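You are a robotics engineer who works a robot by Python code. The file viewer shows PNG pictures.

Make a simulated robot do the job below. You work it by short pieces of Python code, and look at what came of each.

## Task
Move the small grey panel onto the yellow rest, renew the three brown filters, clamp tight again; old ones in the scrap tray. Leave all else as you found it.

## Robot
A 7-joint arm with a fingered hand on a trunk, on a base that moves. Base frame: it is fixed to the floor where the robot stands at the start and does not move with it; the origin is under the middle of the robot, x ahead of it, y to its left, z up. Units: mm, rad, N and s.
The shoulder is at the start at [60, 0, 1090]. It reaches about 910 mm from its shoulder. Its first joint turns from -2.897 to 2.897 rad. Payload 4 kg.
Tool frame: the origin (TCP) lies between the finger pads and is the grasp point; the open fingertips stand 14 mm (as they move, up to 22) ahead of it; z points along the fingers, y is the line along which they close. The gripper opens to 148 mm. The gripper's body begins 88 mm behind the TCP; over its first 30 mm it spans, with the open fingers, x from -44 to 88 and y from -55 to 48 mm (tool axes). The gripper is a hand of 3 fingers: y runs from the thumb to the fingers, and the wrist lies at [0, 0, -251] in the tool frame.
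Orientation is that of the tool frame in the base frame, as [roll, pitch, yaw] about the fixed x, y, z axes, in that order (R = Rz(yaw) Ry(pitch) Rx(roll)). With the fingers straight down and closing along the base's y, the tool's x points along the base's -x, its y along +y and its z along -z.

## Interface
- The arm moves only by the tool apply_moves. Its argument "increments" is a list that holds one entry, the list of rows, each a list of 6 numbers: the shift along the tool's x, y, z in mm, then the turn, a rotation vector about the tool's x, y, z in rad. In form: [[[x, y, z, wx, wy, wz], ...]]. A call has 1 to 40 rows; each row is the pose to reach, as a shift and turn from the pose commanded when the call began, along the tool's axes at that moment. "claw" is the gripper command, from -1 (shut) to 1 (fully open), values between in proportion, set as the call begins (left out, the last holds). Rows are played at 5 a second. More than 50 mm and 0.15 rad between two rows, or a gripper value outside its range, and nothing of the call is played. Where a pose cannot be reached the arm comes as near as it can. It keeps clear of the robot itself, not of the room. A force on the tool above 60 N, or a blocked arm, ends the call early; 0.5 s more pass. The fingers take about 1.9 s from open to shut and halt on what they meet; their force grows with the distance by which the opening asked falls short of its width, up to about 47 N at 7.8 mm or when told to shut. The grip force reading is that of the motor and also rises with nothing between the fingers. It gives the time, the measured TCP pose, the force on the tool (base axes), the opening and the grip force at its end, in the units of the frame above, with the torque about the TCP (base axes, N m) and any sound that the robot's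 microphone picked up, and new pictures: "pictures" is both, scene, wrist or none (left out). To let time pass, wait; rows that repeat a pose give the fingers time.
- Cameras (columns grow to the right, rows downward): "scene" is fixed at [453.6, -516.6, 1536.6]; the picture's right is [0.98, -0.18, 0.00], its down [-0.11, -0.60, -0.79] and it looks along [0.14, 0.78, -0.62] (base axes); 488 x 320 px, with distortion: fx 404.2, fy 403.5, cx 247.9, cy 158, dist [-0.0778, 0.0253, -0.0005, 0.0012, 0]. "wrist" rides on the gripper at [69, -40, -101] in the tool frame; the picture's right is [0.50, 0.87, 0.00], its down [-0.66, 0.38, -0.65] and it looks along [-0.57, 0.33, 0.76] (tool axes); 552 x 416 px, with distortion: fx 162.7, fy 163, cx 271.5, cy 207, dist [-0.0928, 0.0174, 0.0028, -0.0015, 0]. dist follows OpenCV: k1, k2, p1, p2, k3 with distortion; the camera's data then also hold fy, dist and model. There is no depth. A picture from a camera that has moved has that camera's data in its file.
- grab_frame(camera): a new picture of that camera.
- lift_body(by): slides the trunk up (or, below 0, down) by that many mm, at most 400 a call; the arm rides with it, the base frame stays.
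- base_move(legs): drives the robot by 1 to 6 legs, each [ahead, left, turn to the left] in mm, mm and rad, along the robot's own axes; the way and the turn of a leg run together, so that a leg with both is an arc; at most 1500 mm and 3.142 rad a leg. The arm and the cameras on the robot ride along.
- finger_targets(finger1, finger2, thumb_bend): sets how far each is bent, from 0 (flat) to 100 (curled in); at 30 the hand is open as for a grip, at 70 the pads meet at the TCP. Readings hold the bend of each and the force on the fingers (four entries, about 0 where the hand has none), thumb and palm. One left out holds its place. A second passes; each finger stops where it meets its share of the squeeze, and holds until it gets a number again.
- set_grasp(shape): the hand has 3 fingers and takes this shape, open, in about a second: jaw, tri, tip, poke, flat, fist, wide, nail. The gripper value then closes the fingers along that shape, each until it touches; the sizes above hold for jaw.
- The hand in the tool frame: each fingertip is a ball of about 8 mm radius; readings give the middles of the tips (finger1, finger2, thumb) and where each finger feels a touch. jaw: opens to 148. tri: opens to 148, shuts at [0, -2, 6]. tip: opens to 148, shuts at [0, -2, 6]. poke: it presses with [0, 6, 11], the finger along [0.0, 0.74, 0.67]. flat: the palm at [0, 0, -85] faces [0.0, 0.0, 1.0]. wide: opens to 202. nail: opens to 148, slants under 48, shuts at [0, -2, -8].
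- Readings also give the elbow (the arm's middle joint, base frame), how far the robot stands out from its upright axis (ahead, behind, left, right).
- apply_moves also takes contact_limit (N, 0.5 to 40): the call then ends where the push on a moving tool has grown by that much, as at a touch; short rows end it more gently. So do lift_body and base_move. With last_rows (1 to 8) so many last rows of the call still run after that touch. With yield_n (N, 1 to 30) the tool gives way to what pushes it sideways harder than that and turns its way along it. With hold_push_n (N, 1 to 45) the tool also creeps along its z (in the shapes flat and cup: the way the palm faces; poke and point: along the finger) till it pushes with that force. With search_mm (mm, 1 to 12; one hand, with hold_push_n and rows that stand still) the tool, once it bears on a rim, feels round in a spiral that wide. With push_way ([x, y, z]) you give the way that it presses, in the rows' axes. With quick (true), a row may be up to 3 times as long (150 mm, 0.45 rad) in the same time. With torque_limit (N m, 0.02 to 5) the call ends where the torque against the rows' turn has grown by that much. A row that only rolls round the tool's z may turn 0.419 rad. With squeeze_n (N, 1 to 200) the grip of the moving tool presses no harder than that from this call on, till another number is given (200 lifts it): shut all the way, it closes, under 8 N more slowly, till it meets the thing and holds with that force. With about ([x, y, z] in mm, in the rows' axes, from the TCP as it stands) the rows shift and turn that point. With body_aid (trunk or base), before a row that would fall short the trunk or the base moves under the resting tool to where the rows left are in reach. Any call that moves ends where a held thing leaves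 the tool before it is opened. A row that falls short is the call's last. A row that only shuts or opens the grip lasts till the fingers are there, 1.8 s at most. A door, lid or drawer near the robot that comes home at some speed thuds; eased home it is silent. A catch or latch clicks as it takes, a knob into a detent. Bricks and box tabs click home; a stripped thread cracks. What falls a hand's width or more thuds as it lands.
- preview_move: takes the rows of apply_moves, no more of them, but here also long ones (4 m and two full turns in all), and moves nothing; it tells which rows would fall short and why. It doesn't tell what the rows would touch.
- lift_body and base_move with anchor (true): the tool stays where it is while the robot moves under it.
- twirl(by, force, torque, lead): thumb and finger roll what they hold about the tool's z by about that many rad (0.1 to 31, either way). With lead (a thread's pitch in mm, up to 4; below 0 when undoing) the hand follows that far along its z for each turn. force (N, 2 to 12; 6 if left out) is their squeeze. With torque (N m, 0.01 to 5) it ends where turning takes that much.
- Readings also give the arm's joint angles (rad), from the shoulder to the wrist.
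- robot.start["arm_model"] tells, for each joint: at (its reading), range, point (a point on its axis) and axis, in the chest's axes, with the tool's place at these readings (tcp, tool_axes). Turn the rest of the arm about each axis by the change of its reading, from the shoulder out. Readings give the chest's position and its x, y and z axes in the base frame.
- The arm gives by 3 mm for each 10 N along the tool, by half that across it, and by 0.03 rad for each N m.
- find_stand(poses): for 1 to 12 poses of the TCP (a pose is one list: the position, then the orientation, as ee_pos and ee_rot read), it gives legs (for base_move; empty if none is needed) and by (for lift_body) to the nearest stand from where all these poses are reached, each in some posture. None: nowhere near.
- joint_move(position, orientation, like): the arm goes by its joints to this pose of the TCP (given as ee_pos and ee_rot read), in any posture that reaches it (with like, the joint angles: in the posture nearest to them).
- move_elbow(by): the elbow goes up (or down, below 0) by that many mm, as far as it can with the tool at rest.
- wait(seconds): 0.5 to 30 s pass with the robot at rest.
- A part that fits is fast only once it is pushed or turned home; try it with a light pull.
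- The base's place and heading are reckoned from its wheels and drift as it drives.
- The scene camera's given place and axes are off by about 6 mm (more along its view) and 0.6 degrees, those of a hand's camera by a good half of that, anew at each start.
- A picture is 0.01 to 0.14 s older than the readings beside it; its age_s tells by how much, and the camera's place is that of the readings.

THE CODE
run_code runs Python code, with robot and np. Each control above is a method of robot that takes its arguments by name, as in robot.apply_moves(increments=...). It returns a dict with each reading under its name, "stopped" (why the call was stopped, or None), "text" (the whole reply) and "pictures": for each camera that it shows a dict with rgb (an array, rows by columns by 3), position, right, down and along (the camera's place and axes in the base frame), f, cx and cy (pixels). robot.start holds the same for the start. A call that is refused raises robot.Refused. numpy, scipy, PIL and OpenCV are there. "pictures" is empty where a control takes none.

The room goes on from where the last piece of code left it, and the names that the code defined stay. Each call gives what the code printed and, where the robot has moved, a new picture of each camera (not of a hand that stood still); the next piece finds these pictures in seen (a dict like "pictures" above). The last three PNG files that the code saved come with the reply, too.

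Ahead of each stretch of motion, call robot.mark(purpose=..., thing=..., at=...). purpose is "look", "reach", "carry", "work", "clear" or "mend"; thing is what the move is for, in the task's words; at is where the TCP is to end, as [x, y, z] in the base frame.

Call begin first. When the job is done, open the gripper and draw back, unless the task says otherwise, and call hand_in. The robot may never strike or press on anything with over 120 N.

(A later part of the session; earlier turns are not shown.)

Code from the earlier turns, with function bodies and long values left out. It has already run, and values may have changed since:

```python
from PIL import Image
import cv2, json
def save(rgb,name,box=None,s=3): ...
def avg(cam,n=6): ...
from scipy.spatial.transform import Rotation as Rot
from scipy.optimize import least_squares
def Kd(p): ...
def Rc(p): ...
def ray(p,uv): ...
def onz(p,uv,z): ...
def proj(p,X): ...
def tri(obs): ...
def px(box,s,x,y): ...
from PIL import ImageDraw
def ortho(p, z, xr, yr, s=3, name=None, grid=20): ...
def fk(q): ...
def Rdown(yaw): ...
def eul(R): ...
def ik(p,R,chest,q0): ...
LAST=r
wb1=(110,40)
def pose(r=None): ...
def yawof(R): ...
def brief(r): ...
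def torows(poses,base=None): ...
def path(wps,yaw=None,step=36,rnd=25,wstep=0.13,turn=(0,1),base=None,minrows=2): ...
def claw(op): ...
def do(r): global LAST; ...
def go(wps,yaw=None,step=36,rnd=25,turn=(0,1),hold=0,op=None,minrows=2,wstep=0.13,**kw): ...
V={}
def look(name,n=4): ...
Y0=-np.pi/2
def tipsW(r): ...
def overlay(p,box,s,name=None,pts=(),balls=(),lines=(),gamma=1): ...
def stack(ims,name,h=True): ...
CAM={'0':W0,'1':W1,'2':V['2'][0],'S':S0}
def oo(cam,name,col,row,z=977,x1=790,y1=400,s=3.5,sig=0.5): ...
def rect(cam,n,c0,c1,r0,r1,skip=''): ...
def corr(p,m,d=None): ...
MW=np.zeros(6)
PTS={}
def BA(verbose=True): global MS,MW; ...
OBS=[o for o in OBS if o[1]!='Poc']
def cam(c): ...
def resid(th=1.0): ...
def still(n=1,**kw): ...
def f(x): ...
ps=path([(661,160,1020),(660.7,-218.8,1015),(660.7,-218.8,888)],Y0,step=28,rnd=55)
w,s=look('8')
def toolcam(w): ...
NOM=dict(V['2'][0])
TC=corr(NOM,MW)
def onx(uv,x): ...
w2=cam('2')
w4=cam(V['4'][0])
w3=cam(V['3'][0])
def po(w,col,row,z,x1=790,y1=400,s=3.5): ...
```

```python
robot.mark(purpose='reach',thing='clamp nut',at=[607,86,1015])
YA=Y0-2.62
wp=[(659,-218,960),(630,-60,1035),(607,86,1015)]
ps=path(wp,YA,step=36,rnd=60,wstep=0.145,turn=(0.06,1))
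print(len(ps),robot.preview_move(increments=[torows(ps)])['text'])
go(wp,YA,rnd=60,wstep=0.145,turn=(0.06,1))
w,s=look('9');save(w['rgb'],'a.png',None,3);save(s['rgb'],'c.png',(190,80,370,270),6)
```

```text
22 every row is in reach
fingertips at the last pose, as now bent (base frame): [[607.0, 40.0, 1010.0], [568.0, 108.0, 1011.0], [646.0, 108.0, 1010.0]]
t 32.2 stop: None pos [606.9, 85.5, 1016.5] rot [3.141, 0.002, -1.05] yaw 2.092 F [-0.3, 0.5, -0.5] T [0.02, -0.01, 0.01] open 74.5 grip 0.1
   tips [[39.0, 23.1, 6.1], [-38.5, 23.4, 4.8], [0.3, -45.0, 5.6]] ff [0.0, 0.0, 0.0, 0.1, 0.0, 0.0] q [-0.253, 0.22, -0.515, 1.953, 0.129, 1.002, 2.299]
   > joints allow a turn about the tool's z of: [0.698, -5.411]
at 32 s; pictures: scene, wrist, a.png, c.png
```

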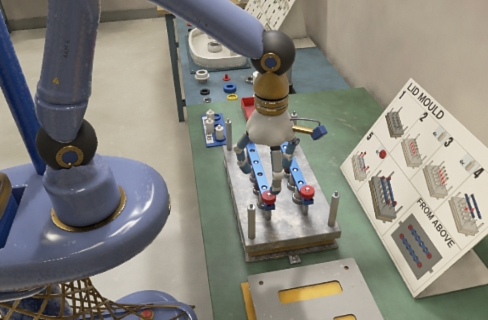

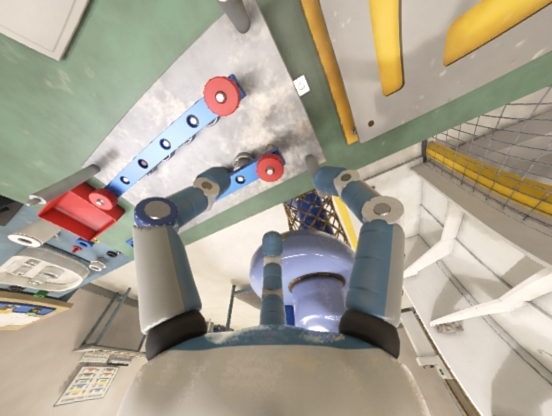

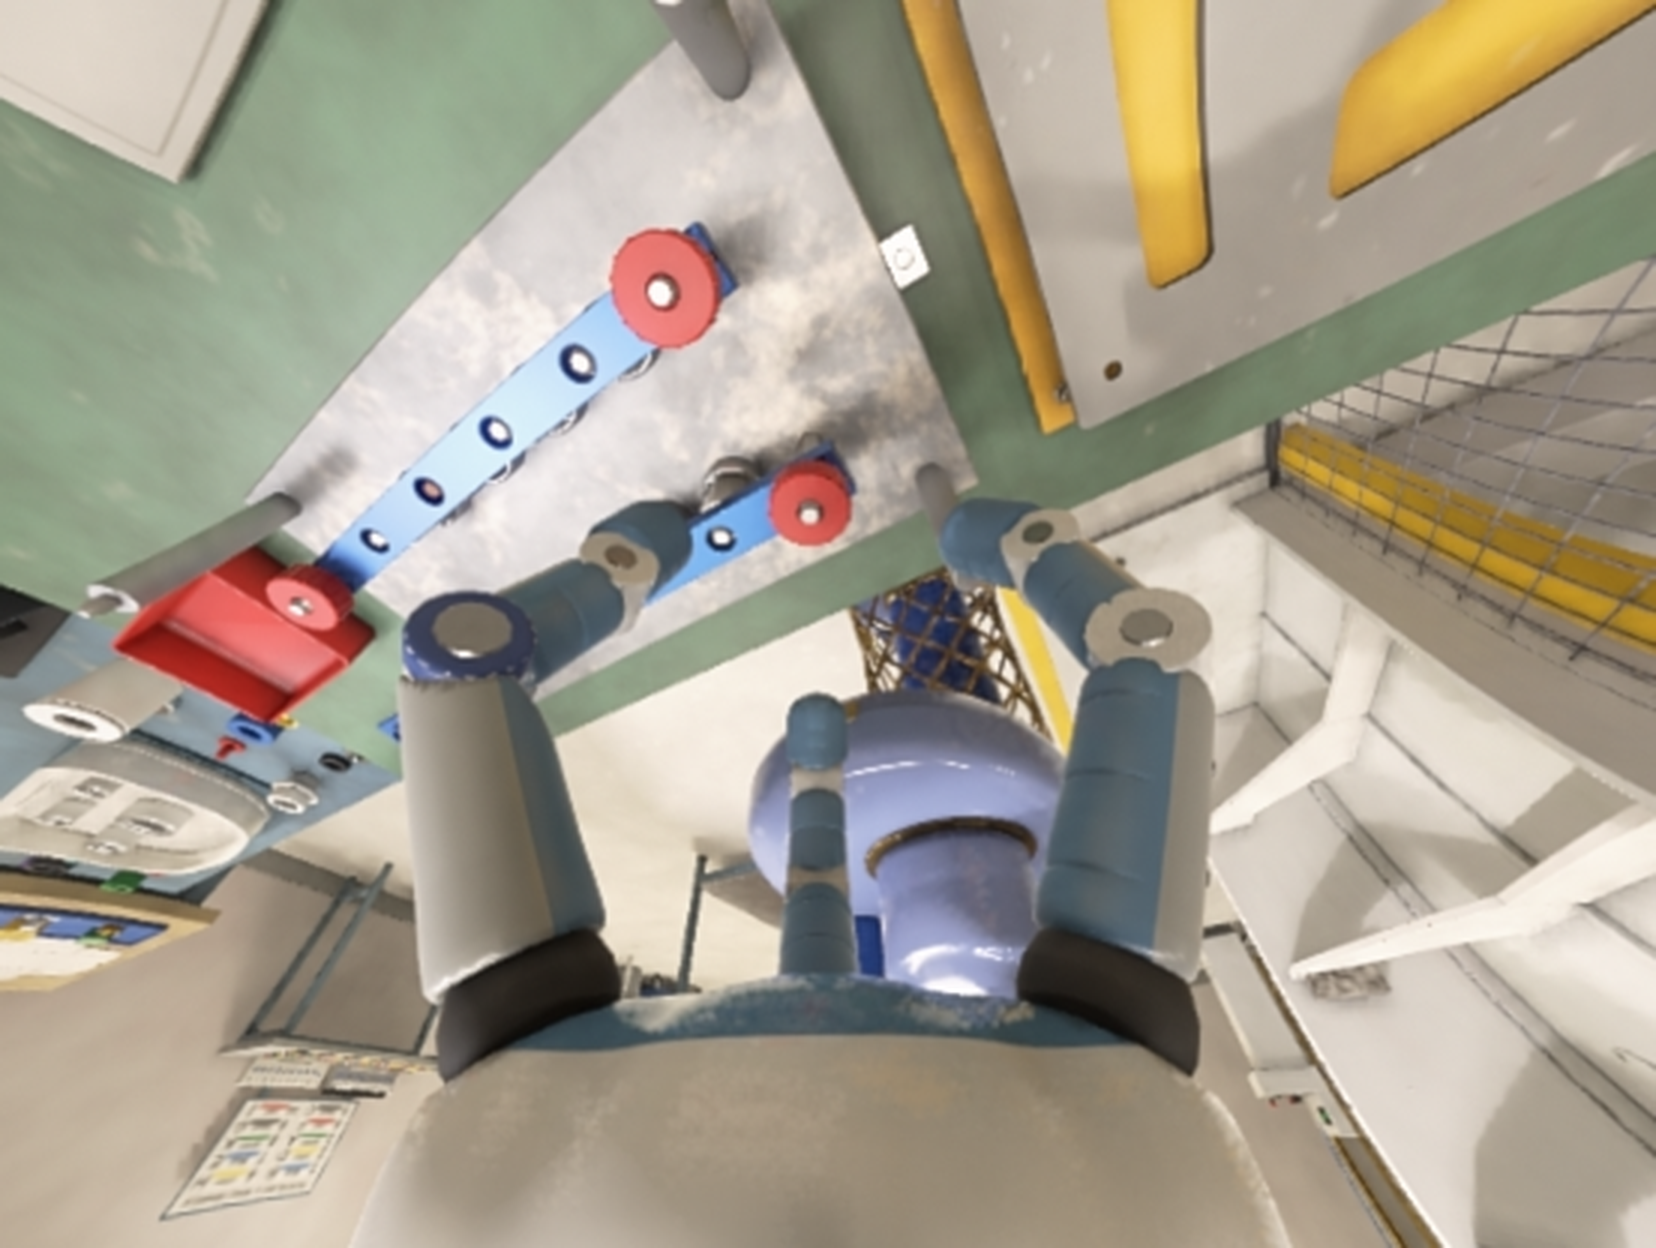

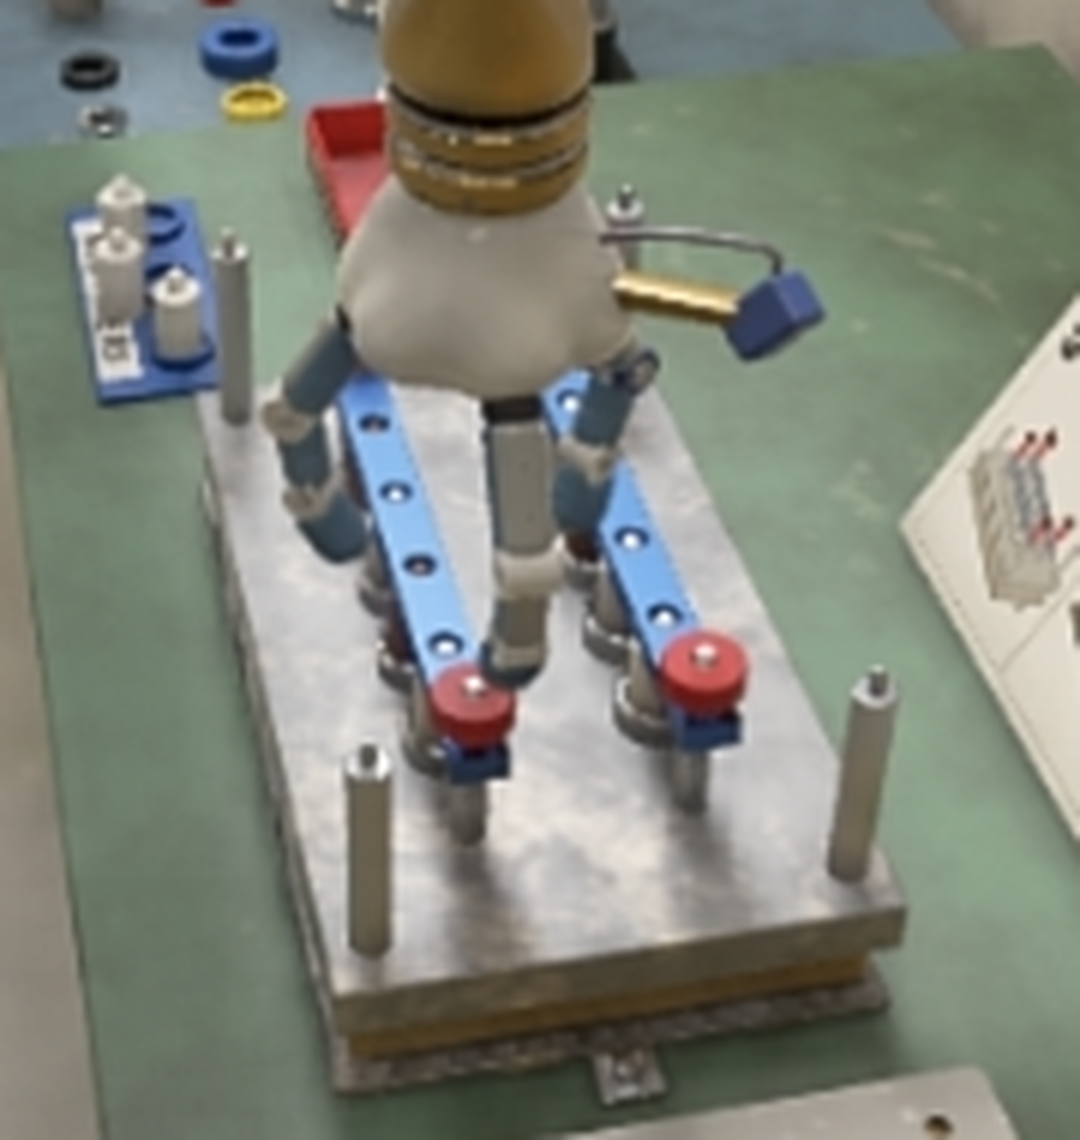

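```python
def zoom(p,centers,h=18,s=10,name=None,gamma=1,cols=4):
    ims=[]
    for (u,v) in centers:
        u=int(round(u));v=int(round(v));box=(u-h,v-h,u+h,v+h)
        im=overlay(p,box,s,gamma=gamma);dr=ImageDraw.Draw(im,'RGBA')
        for k in range(box[0],box[2]):
            if k%5==0: x=(k+.5-box[0])*s;dr.line([(x,0),(x,im.height)],fill=(0,255,0,50));dr.text((x+1,0),str(k),fill=(0,255,0,255))
        for k in range(box[1],box[3]):
            if k%5==0: y=(k+.5-box[1])*s;dr.line([(0,y),(im.width,y)],fill=(0,255,0,50));dr.text((0,y),str(k),fill=(0,255,0,255))
        ims.append(im)
    W=ims[0].width;o=Image.new('RGB',((W+4)*min(cols,len(ims)),(W+4)*((len(ims)+cols-1)//cols)))
    for i,im in enumerate(ims): o.paste(im,((W+4)*(i%cols),(W+4)*(i//cols)))
    if name:o.save(name)
    return o
w,s=V['9']
zoom(w,[(220,97),(270,169),(101,200),(36,200),(192,121),(165,143),(142,163),(124,180)],20,10,'a.png')
zoom(s,[(269,197),(307,192),(251,207),(335,194),(228,122),(294,114),(210,117),(219,130)],14,14,'b.png')
ortho(cam(w),936,(540,760),(20,380),4,'c.png',10)
```

```text
at 32 s; pictures: a.png, b.png, c.png
```

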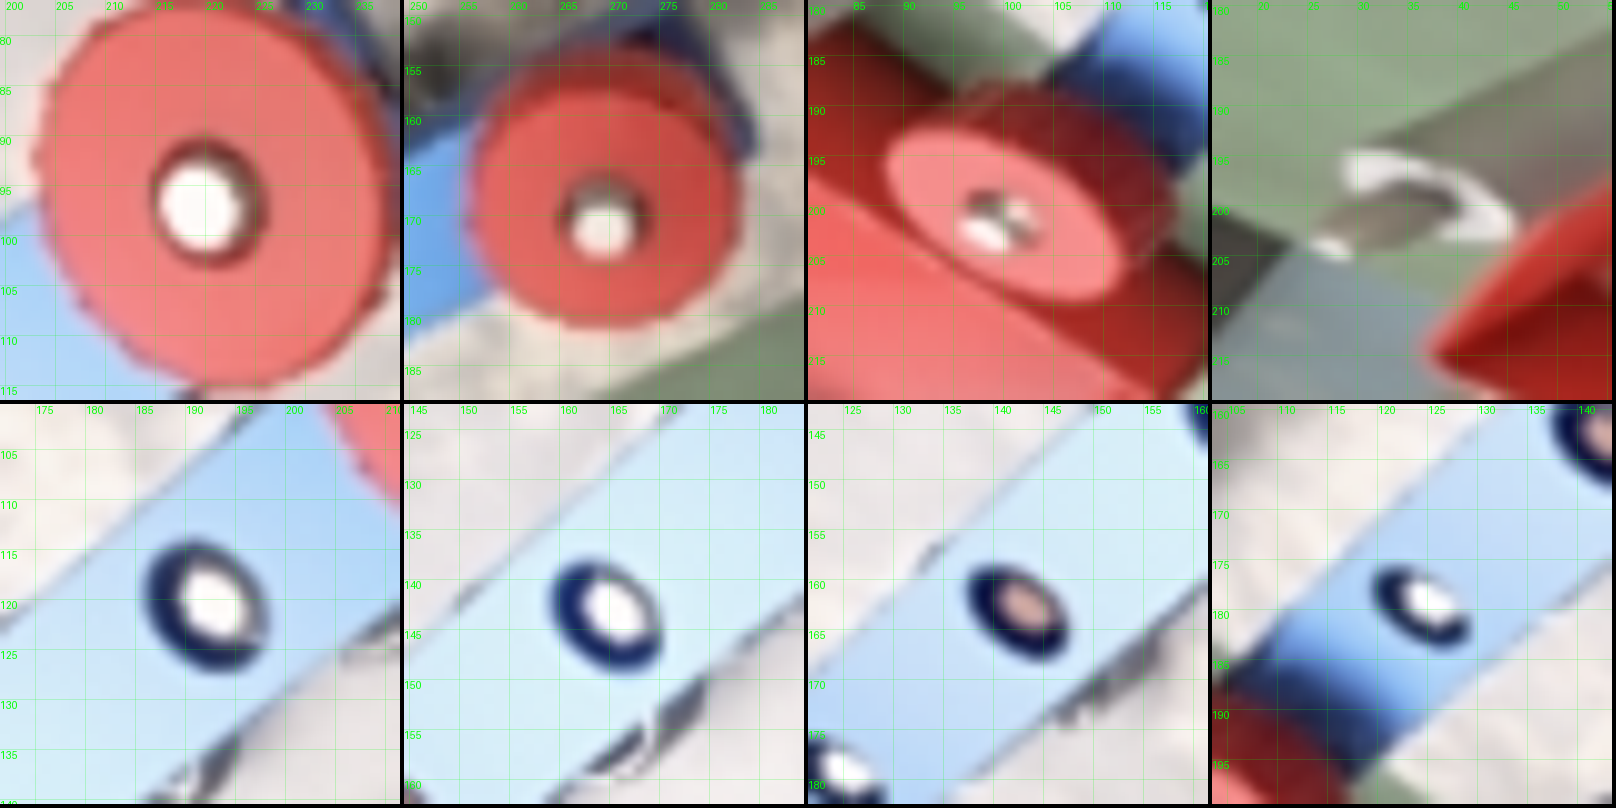

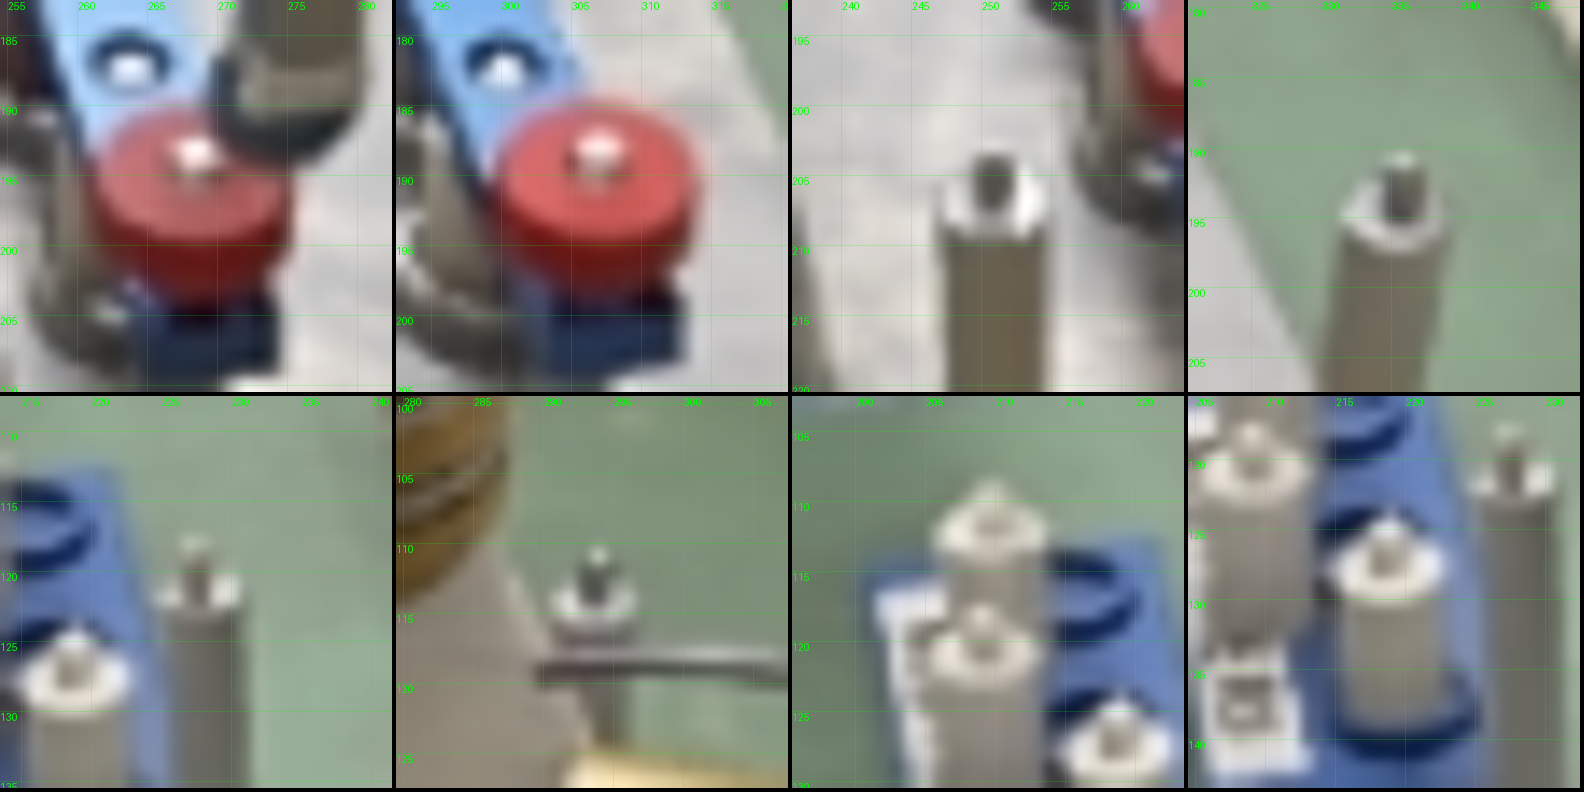

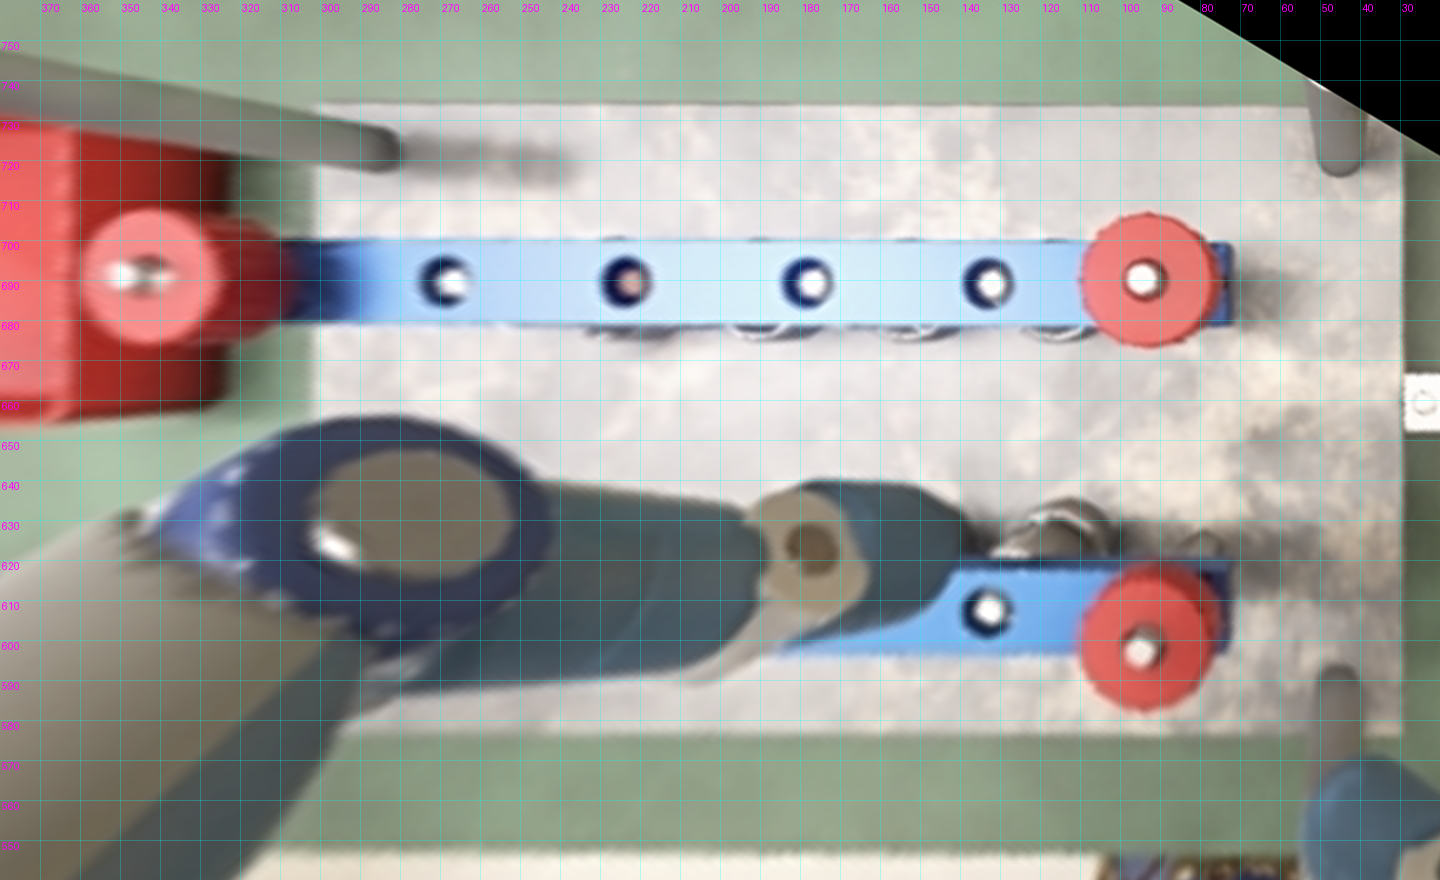

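```python
for k in ['3','4','9']: CAM[k]=V[k][0]
def ob(c,n,uv,sg=0.4): OBS.append((c,n,np.array(uv,float),sg))
def blob(p,uv,r=4,ch=None,th=0.6):
    g=p['rgb'].astype(float);g=g[...,ch] if ch is not None else g.min(2)
    k=8;u0,v0=int(round(uv[0]))-r-3,int(round(uv[1]))-r-3;n=2*r+7
    sub=cv2.resize(g[v0:v0+n,u0:u0+n],None,fx=k,fy=k,interpolation=cv2.INTER_CUBIC)
    yy,xx=np.mgrid[:n*k,:n*k];U=u0+(xx+.5)/k-.5;Vv=v0+(yy+.5)/k-.5
    m=np.hypot(U-uv[0],Vv-uv[1])<=r;lo,hi=sub[m].min(),sub[m].max()
    from scipy.ndimage import label
    lab,_=label(m&(sub>lo+th*(hi-lo)));c=np.hypot(U-uv[0],Vv-uv[1])+1e3*(lab==0);l=lab.ravel()[c.argmin()]
    return np.array([U[lab==l].mean(),Vv[lab==l].mean()])
for n,uv in [('sB1',(219.5,96.9)),('sA1',(269.5,171.5)),('sB2',(98.0,202.8)),('fB1',(192.9,120.5)),('fB2',(165.7,143.1)),('fB3',(142.8,162.8)),('fB4',(125.3,179.2))]: ob('9',n,uv)
ob('9','fA1',blob(CAM['9'],(240,179),3));ob('9','tab',px((0,0),3,903,257))
ob('S','sA1',(268.5,193.3));ob('S','sB1',(307,187.9))
for n,uv,r_ in [('sB2',px((0,0),3,1069,261),5),('sA2',px((0,0),3,834,63),7),('fA3',px((0,0),3,708,366),4),('fA2',px((0,0),3,666,467),4),('fB3',px((0,0),3,892,469),3),('fB2',px((0,0),3,835,549),3),('fB1',px((0,0),3,790,612),3)]:
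    b=blob(CAM['2'],uv,r_,0 if n[0]=='f' else None);print(n,np.round(uv,1),b.round(1));ob('2',n,b)
w4=cam(V['4'][0])
for n,uv,r_ in [('sB2',po(w4,322,379,974.7),5),('fA3',po(w4,576,628,974.7),4)]:
    b=blob(CAM['4'],uv,r_);print(n,np.round(uv,1),b.round(1));ob('4',n,b)
for k,(c,r_) in {'Pfarb':(909,265),'Pfarc':(493,410),'Pneara':(493,563),'Pnearb':(909,563),'Pnearc':(493,708),'Pla':(233,273),'Plb':(337,273)}.items(): pass
ob('3','sB2',blob(CAM['3'],px((100,60),4,1200,98),6));ob('3','fA3',blob(CAM['3'],px((100,60),4,528,277),5))
for k,c,r_ in [('Pfara',493,265),('Pfarc',493,410),('Pneara',493,563),('Pnearc',493,708)]: pass
OBS=[o for o in OBS if o[1] not in('sA2','fA1','fA2')]+[o for o in OBS if False]
BA(False);resid(0.8);print()
print({n:PTS[n].round(1).tolist() for n in PTS if n[0] in 'sft'})
zs=PTS['sB1'][2];zf=PTS['fB2'][2]
print('sA2',onz(cam('2'),blob(CAM['2'],px((0,0),3,834,63),7),zs).round(1),'fA1',onz(cam('9'),blob(CAM['9'],(240,179),3),zf).round(1),'fA2',onz(cam('2'),blob(CAM['2'],px((0,0),3,666,467),4,0),zf).round(1))
print('nut B1 top',tri([(cam('9'),(220.1,96.3)),(cam('S'),(306.7,189.7))]),'B2 top', onz(cam('9'),(99.9,200.8),955))
```

```text
sB2 [355.8  86.5] [356.9  87. ]
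sA2 [277.5  20.5] [277.9  20.9]
fA3 [235.5 121.5] [235.8 121.8]
fA2 [221.5 155.2] [222.  155.2]
fB3 [296.8 155.8] [296.8 156.2]
fB2 [277.8 182.5] [278.2 182.6]
fB1 [262.8 203.5] [263.3 204. ]
sB2 [386.4  84.3] [386.4  84.4]
fA3 [235.9 125.7] [235.7 125.5]
Traceback (most recent call last):
  File "code25", line 25, in <module>
    BA(False);resid(0.8);print()
    ~~^^^^^^^
  File "code11", line 33, in BA
    if n not in PTS: PTS[n]=tri([(CAM[o[0]],o[2]) for o in OBS if o[1]==n])[0]
                            ~~~^^^^^^^^^^^^^^^^^^^^^^^^^^^^^^^^^^^^^^^^^^^^
  File "code3", line 22, in tri
    X=np.linalg.solve(A,b); return X,[float(np.linalg.norm(M@(X-o))) for o,M in rs]
numpy.linalg.LinAlgError: Singular matrix
at 32 s; pictures: none, as the robot has not moved
```

```python
from collections import Counter
def prune():
    global OBS
    c=Counter(o[1] for o in OBS);OBS=[o for o in OBS if c[o[1]]>1]
prune();BA(False);resid(0.8);print()
print({n:PTS[n].round(1).tolist() for n in PTS if n[0] in 'sft'})
zs=PTS['sB1'][2];zf=PTS['fB2'][2]
print('sA2',onz(cam('2'),(277.9,20.9),zs).round(1),'fA1',onz(cam('9'),blob(CAM['9'],(240,179),3),zf).round(1),'fA2',onz(cam('2'),(222,155.2),zf).round(1),'fB4',onz(cam('9'),(125.3,179.2),zf).round(1))
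print('nut B1 top',tri([(cam('9'),(220.1,96.3)),(cam('S'),(306.7,189.7))]),'B2 top', onz(cam('9'),(99.9,200.8),955))
def circ(c,r,n=48):
    t=np.linspace(0,2*np.pi,n);return np.array(c,float)+r*np.stack([np.cos(t),np.sin(t),0*t],1)
x,y,_=PTS['sB2'];L=[circ((x,y,955),15),circ((x,y,945),15),circ((x,y,936),9)]
a=overlay(cam('9'),(80,175,130,220),14,lines=L)
x,y,_=PTS['sB1'];L=[circ((x,y,955),15),circ((x,y,945),15),circ((x,y,936),9)]
b=overlay(cam(V['9'][1]),(290,178,325,213),18,lines=L);stack([a,b],'a.png')
```

```text
rms 0.44 MW [-0.451  -5.2151 -2.0756  0.0033 -0.001   0.0049] sd [0.8712 0.8004 1.028  0.0021 0.0028 0.0034] MS [ 0.7145  0.1444  6.5975 -0.0003 -0.0028  0.0101]
0 [ 1.6393  1.4081 -0.0173  0.0005 -0.0001  0.0003]
1 [ 0.4184  0.075  -0.6654 -0.     -0.0001 -0.0003]
2 [-0.2392  0.6514  0.6062  0.0001  0.0002  0.0007]
3 [-0.0014 -0.0949  0.0399 -0.0001  0.     -0.0001]
4 [ 0.4752 -0.251  -0.0582 -0.0002 -0.0003 -0.0001]
9 [ 0.6543 -0.1611  0.0237 -0.0002 -0.0004 -0.0002]

{'tab': [649.5, 11.2, 827.5], 'fA3': [608.3, 223.7, 935.1], 'fB1': [690.7, 132.7, 934.1], 'fB2': [690.9, 177.9, 933.9], 'fB3': [691.2, 223.5, 934.6], 'sA1': [607.5, 88.8, 955.9], 'sB1': [690.8, 88.3, 956.4], 'sB2': [691.6, 313.7, 956.8]}
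sA2 [608.7 313.9 956.4] fA1 [608.1 133.2 933.9] fA2 [608.  178.  933.9] fB4 [691.  268.8 933.9]
nut B1 top (array([691.28679252,  89.26528404, 950.16673212]), [0.04798052389956259, 0.047980523899426315]) B2 top [691.80717258 310.11696309 955.        ]
at 32 s; pictures: a.png
```

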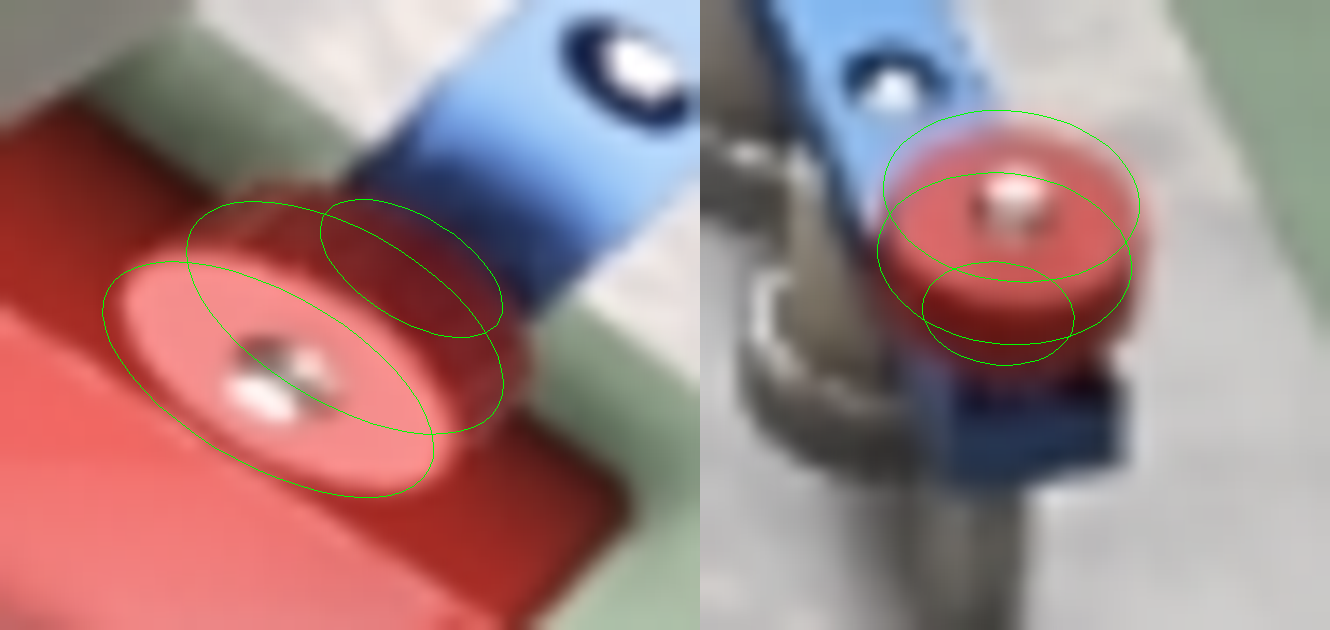

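```python
ST={'A1':np.array([607.6,88.5]),'A2':np.array([608.6,313.7]),'B1':np.array([690.7,88.2]),'B2':np.array([691.6,313.7])}
robot.mark(purpose='reach',thing='clamp nut',at=[607.6,88.5,954])
go([(607.6,88.5,985),(607.6,88.5,954)],YA-0.45,step=16,rnd=15,op=44,turn=(0,0.7))
r=still(3,claw=claw(20),squeeze_n=30)
w,s=look('10');save(w['rgb'],'a.png',(170,120,380,290),6);save(s['rgb'],'c.png',(220,130,330,240),8)
```

```text
t 33.9 stop: None pos [607.8, 88.2, 953.7] rot [-3.141, 0.003, -1.505] yaw 1.637 F [0.0, -0.1, 0.5] T [-0.03, 0.0, 0.04] open 44.1 grip 0.1
   tips [[25.9, 14.8, 6.2], [-24.9, 15.0, 6.2], [0.4, -28.7, 6.4]] ff [0.0, 0.0, 0.0, 0.0, 0.0, 0.1] q [-0.279, 0.339, -0.555, 2.037, 0.244, 0.831, 2.66]
   > joints allow a turn about the tool's z of: [1.047, -6.283]
t 36.0 stop: None pos [608.4, 88.9, 952.9] rot [-3.14, 0.004, -1.5] yaw 1.642 F [0.6, 2.1, -1.3] T [-0.05, 0.02, 0.07] open 29.4 grip 29.9
   tips [[17.2, 9.5, 4.8], [-16.4, 8.6, 4.1], [-0.9, -18.8, 4.3]] ff [25.2, 23.6, 0.0, 0.0, 24.4, 0.0] q [-0.279, 0.34, -0.553, 2.039, 0.244, 0.827, 2.658]
   > mean force: [0.19, 0.44, 0.01]
   > touch: [[13.0, 8.3, 5.2], [-10.4, 7.0, 4.5], [1.4, -14.6, 4.2]]
   > joints allow a turn about the tool's z of: [1.047, -6.283]
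at 36 s; pictures: scene, wrist, a.png, c.png
```

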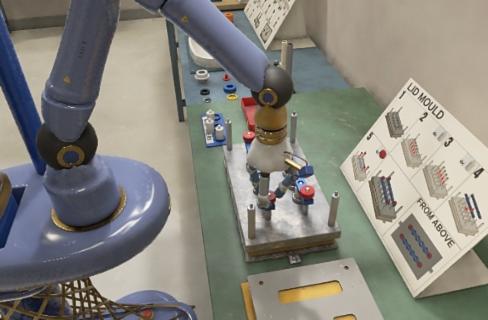

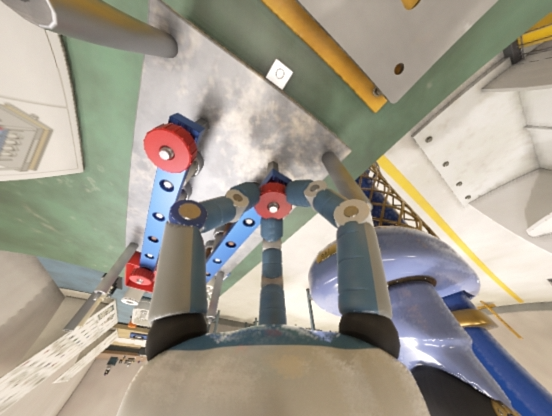

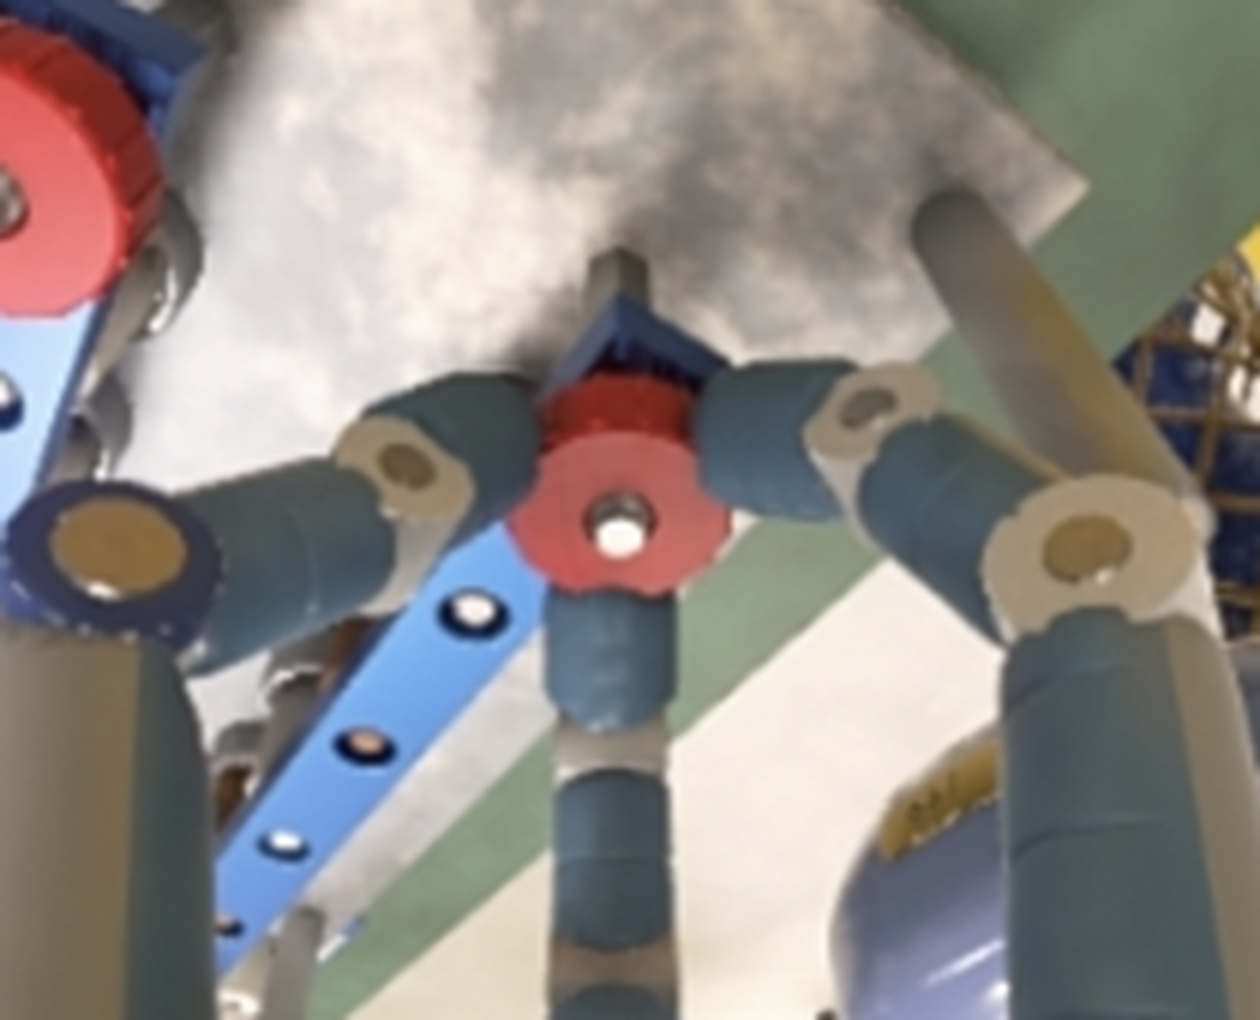

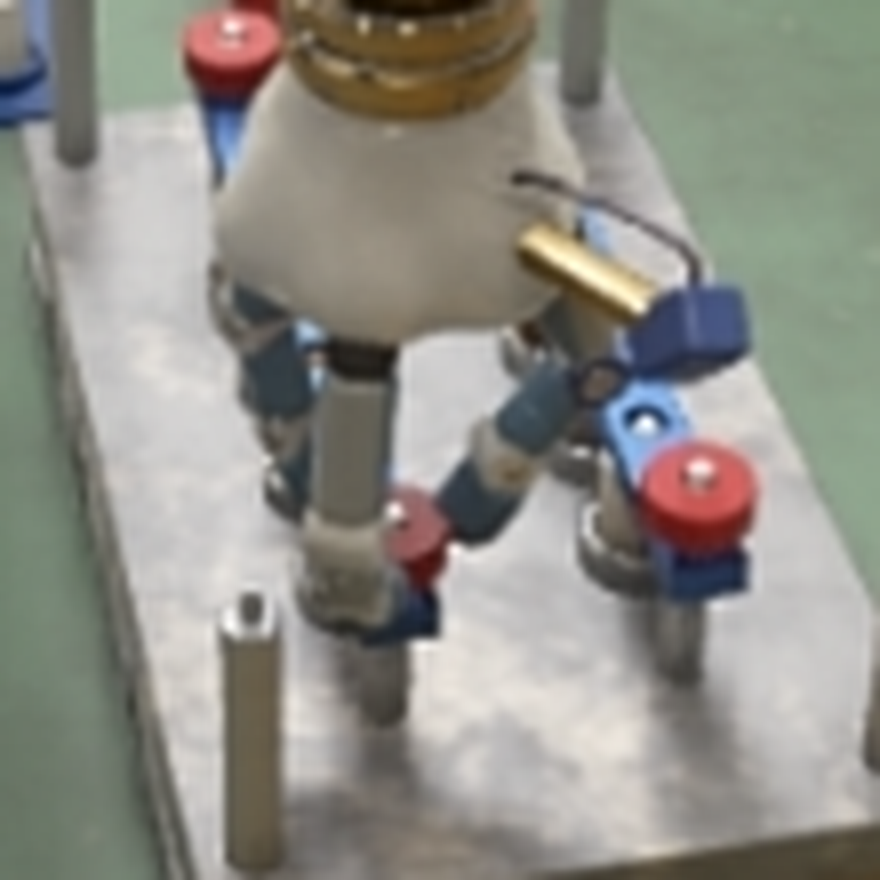

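```python
robot.mark(purpose='work',thing='clamp nut',at=[607.6,88.5,954])
def roll(a,dz=0,n=None,wmax=0.41,hold=0,dxy=(0,0),**kw):
    """turn by a about world z (ccw>0), rising dz"""
    n=n or max(1,int(np.ceil(abs(a)/wmax)))
    rows=[[dxy[0]*k/n,dxy[1]*k/n,-dz*k/n,0,0,-a*k/n] for k in range(1,n+1)]
    return do(robot.apply_moves(increments=[rows+[rows[-1]]*hold],**kw))
Ts=[]
for i in range(4):
    r=roll(0.12,0);Ts.append(r['wrist_torque'][2])
    if i>0 and abs(Ts[-1])<abs(Ts[-2])+0.02: break
w,s=look('11');save(w['rgb'],'a.png',(170,120,380,290),6)
```

```text
t 36.7 stop: None pos [607.6, 88.6, 952.8] rot [-3.137, -0.001, -1.378] yaw 1.764 F [-2.4, 1.3, -2.7] T [0.02, 0.05, -0.06] open 29.7 grip 30.0
   tips [[16.3, 11.5, 3.7], [-16.8, 6.6, 4.3], [-0.9, -18.8, 4.3]] ff [24.9, 26.7, 0.0, 0.0, 22.9, 0.0] q [-0.26, 0.332, -0.531, 2.044, 0.232, 0.817, 2.546]
   > touch: [[11.7, 8.5, 3.2], [-13.1, 6.3, 3.6], [0.8, -13.8, 3.9]]
   > joints allow a turn about the tool's z of: [1.222, -6.283]
t 37.3 stop: None pos [607.6, 88.8, 952.8] rot [3.141, 0.0, -1.266] yaw 1.876 F [-1.1, 1.4, -2.1] T [-0.01, 0.04, -0.05] open 29.7 grip 30.0
   tips [[16.3, 11.5, 3.7], [-16.9, 7.9, 3.3], [-0.9, -18.8, 4.3]] ff [26.8, 26.8, 0.0, 0.1, 22.4, 0.0] q [-0.243, 0.332, -0.508, 2.04, 0.22, 0.82, 2.443]
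   > touch: [[12.6, 8.6, 4.5], [-12.4, 7.4, 3.7], [0.4, -13.4, 4.0]]
   > joints allow a turn about the tool's z of: [1.396, -6.283]
at 37 s; pictures: scene, wrist, a.png
```

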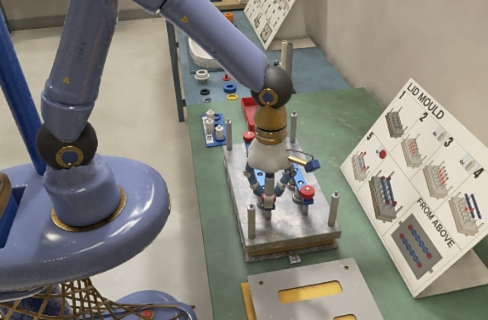

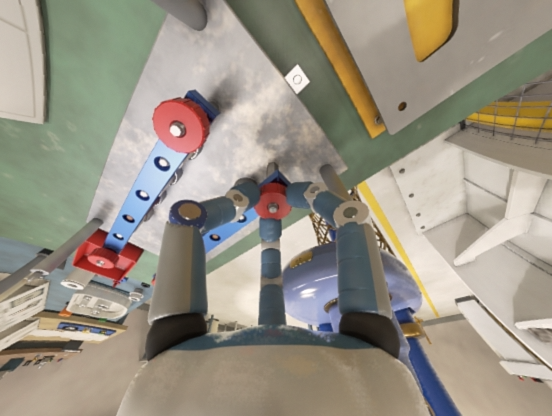

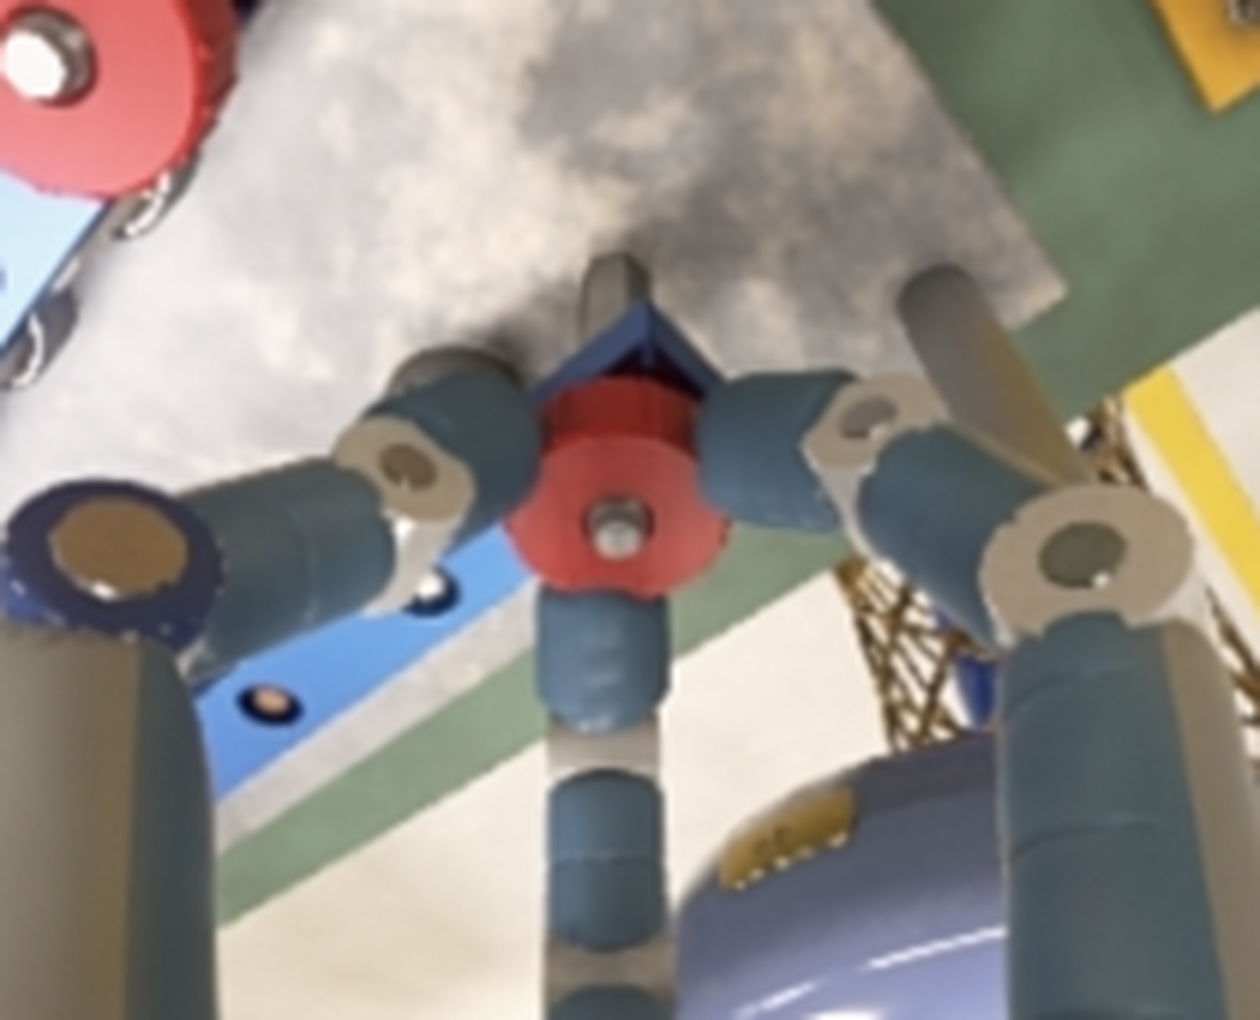

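```python
r=roll(5.7,2.3,hold=0)
w,s=look('12');save(w['rgb'],'a.png',(170,120,380,290),6);save(s['rgb'],'c.png',(220,130,330,240),8)
```

```text
t 40.7 stop: None pos [609.8, 89.4, 954.4] rot [3.14, 0.007, -1.843] yaw 1.299 F [2.6, 3.9, -4.0] T [0.01, 0.04, -0.02] open 29.7 grip 29.9
   tips [[18.1, 9.5, 5.3], [-15.8, 10.2, 4.0], [-0.9, -18.8, 4.3]] ff [29.1, 24.5, 0.0, 0.0, 23.5, 0.0] q [0.642, 0.33, 0.513, 2.037, -0.208, 0.826, -2.88]
   > touch: [[14.0, 7.9, 4.8], [-10.7, 7.0, 4.7], [0.8, -15.3, 4.5]]
   > joints allow a turn about the tool's z of: [6.283, -0.873]
at 41 s; pictures: scene, wrist, a.png, c.png
```

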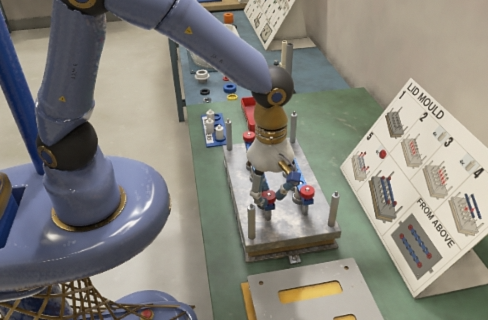

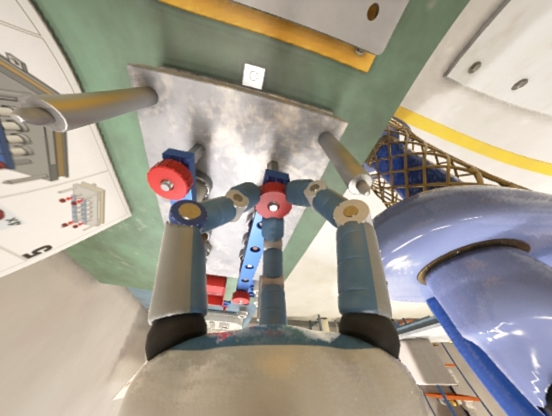

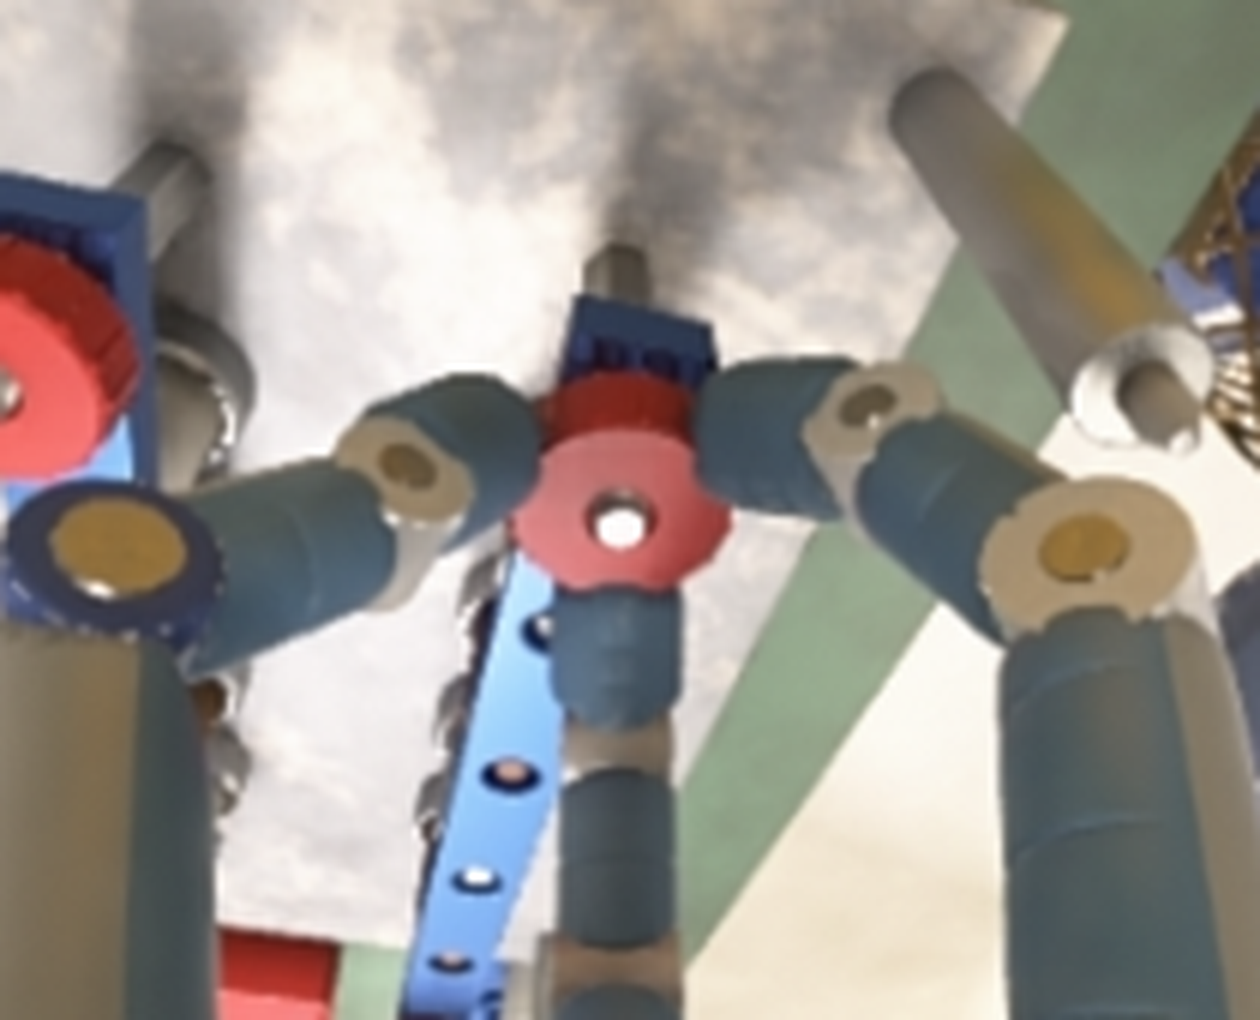

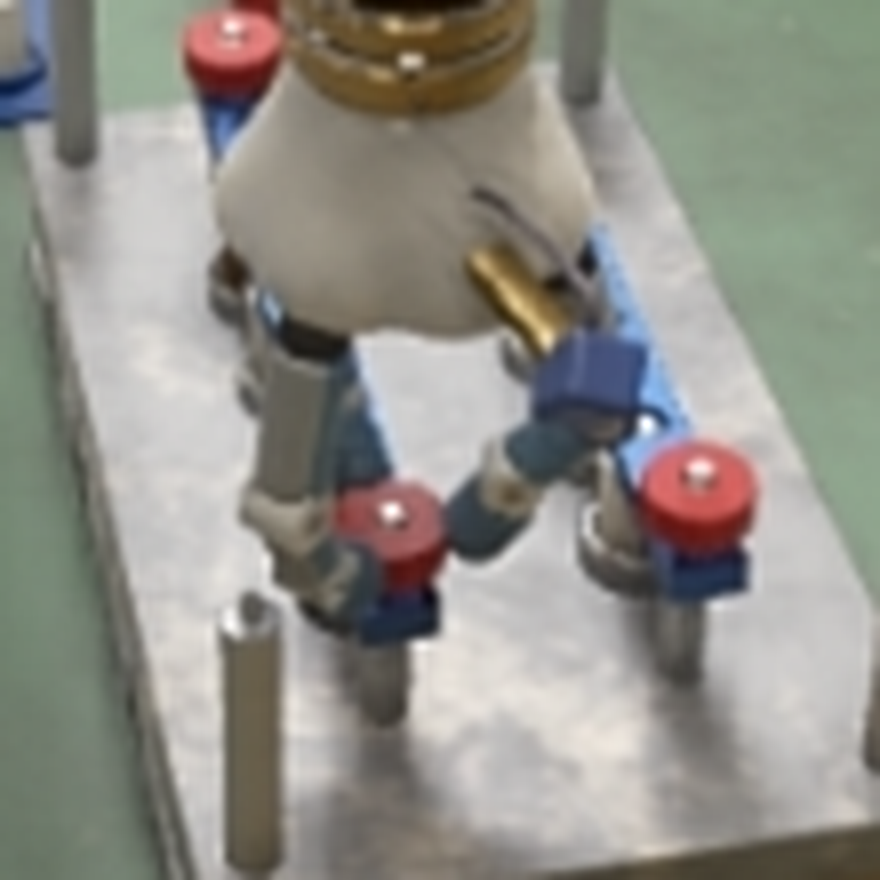

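```python
import re,time,ast
def pv(row):
    t=robot.preview_move(increments=[[[float(x) for x in row]]])['text']
    return np.array(ast.literal_eval(re.search(r'base frame\): (\[\[.*?\]\])',t).group(1)))
def getcmd():
    tp=np.array(LAST['fingertips']);rng=np.random.default_rng(0);rows=[]
    for i in range(8): rows.append(np.r_[rng.uniform(-150,150,3),Rot.from_euler('zx',[i*1.57+0.3,np.pi*(i>=4)]).as_rotvec()])
    Y=[pv(r_) for r_ in rows];p0,R0=pose()
    def f(x):
        R=Rot.from_rotvec(x[3:6]).as_matrix()@R0;T=tp+x[6:].reshape(3,3)
        return np.concatenate([((Rot.from_rotvec(r_[3:]).apply(T)+r_[:3])@R.T+x[:3]-y).ravel() for r_,y in zip(rows,Y)]+[x[6:]*0.3])
    s=least_squares(f,np.r_[p0,np.zeros(12)])
    return s.x[:3],Rot.from_rotvec(s.x[3:6]).as_matrix()@R0,np.abs(s.fun).max()
t0=time.time();p,R,e=getcmd();print(p.round(2),eul(R).round(4),e,time.time()-t0)
def redhole(w,c=(273,206)):
    g=w['rgb'].astype(float);k=8;u0,v0=c[0]-10,c[1]-10
    sub=cv2.resize(g[v0:v0+21,u0:u0+21],None,fx=k,fy=k,interpolation=cv2.INTER_CUBIC);return Image.fromarray(sub.clip(0,255).astype(np.uint8))
stack([zoom(V[k][0],[(273,203)],22,12) for k in ('10','11','12')],'a.png')
```

```text
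[608.27  88.81 955.91] [-3.1391  0.0049 -1.8438] 0.5605243170019776 4.306474208831787
at 41 s; pictures: scene, wrist, a.png
```

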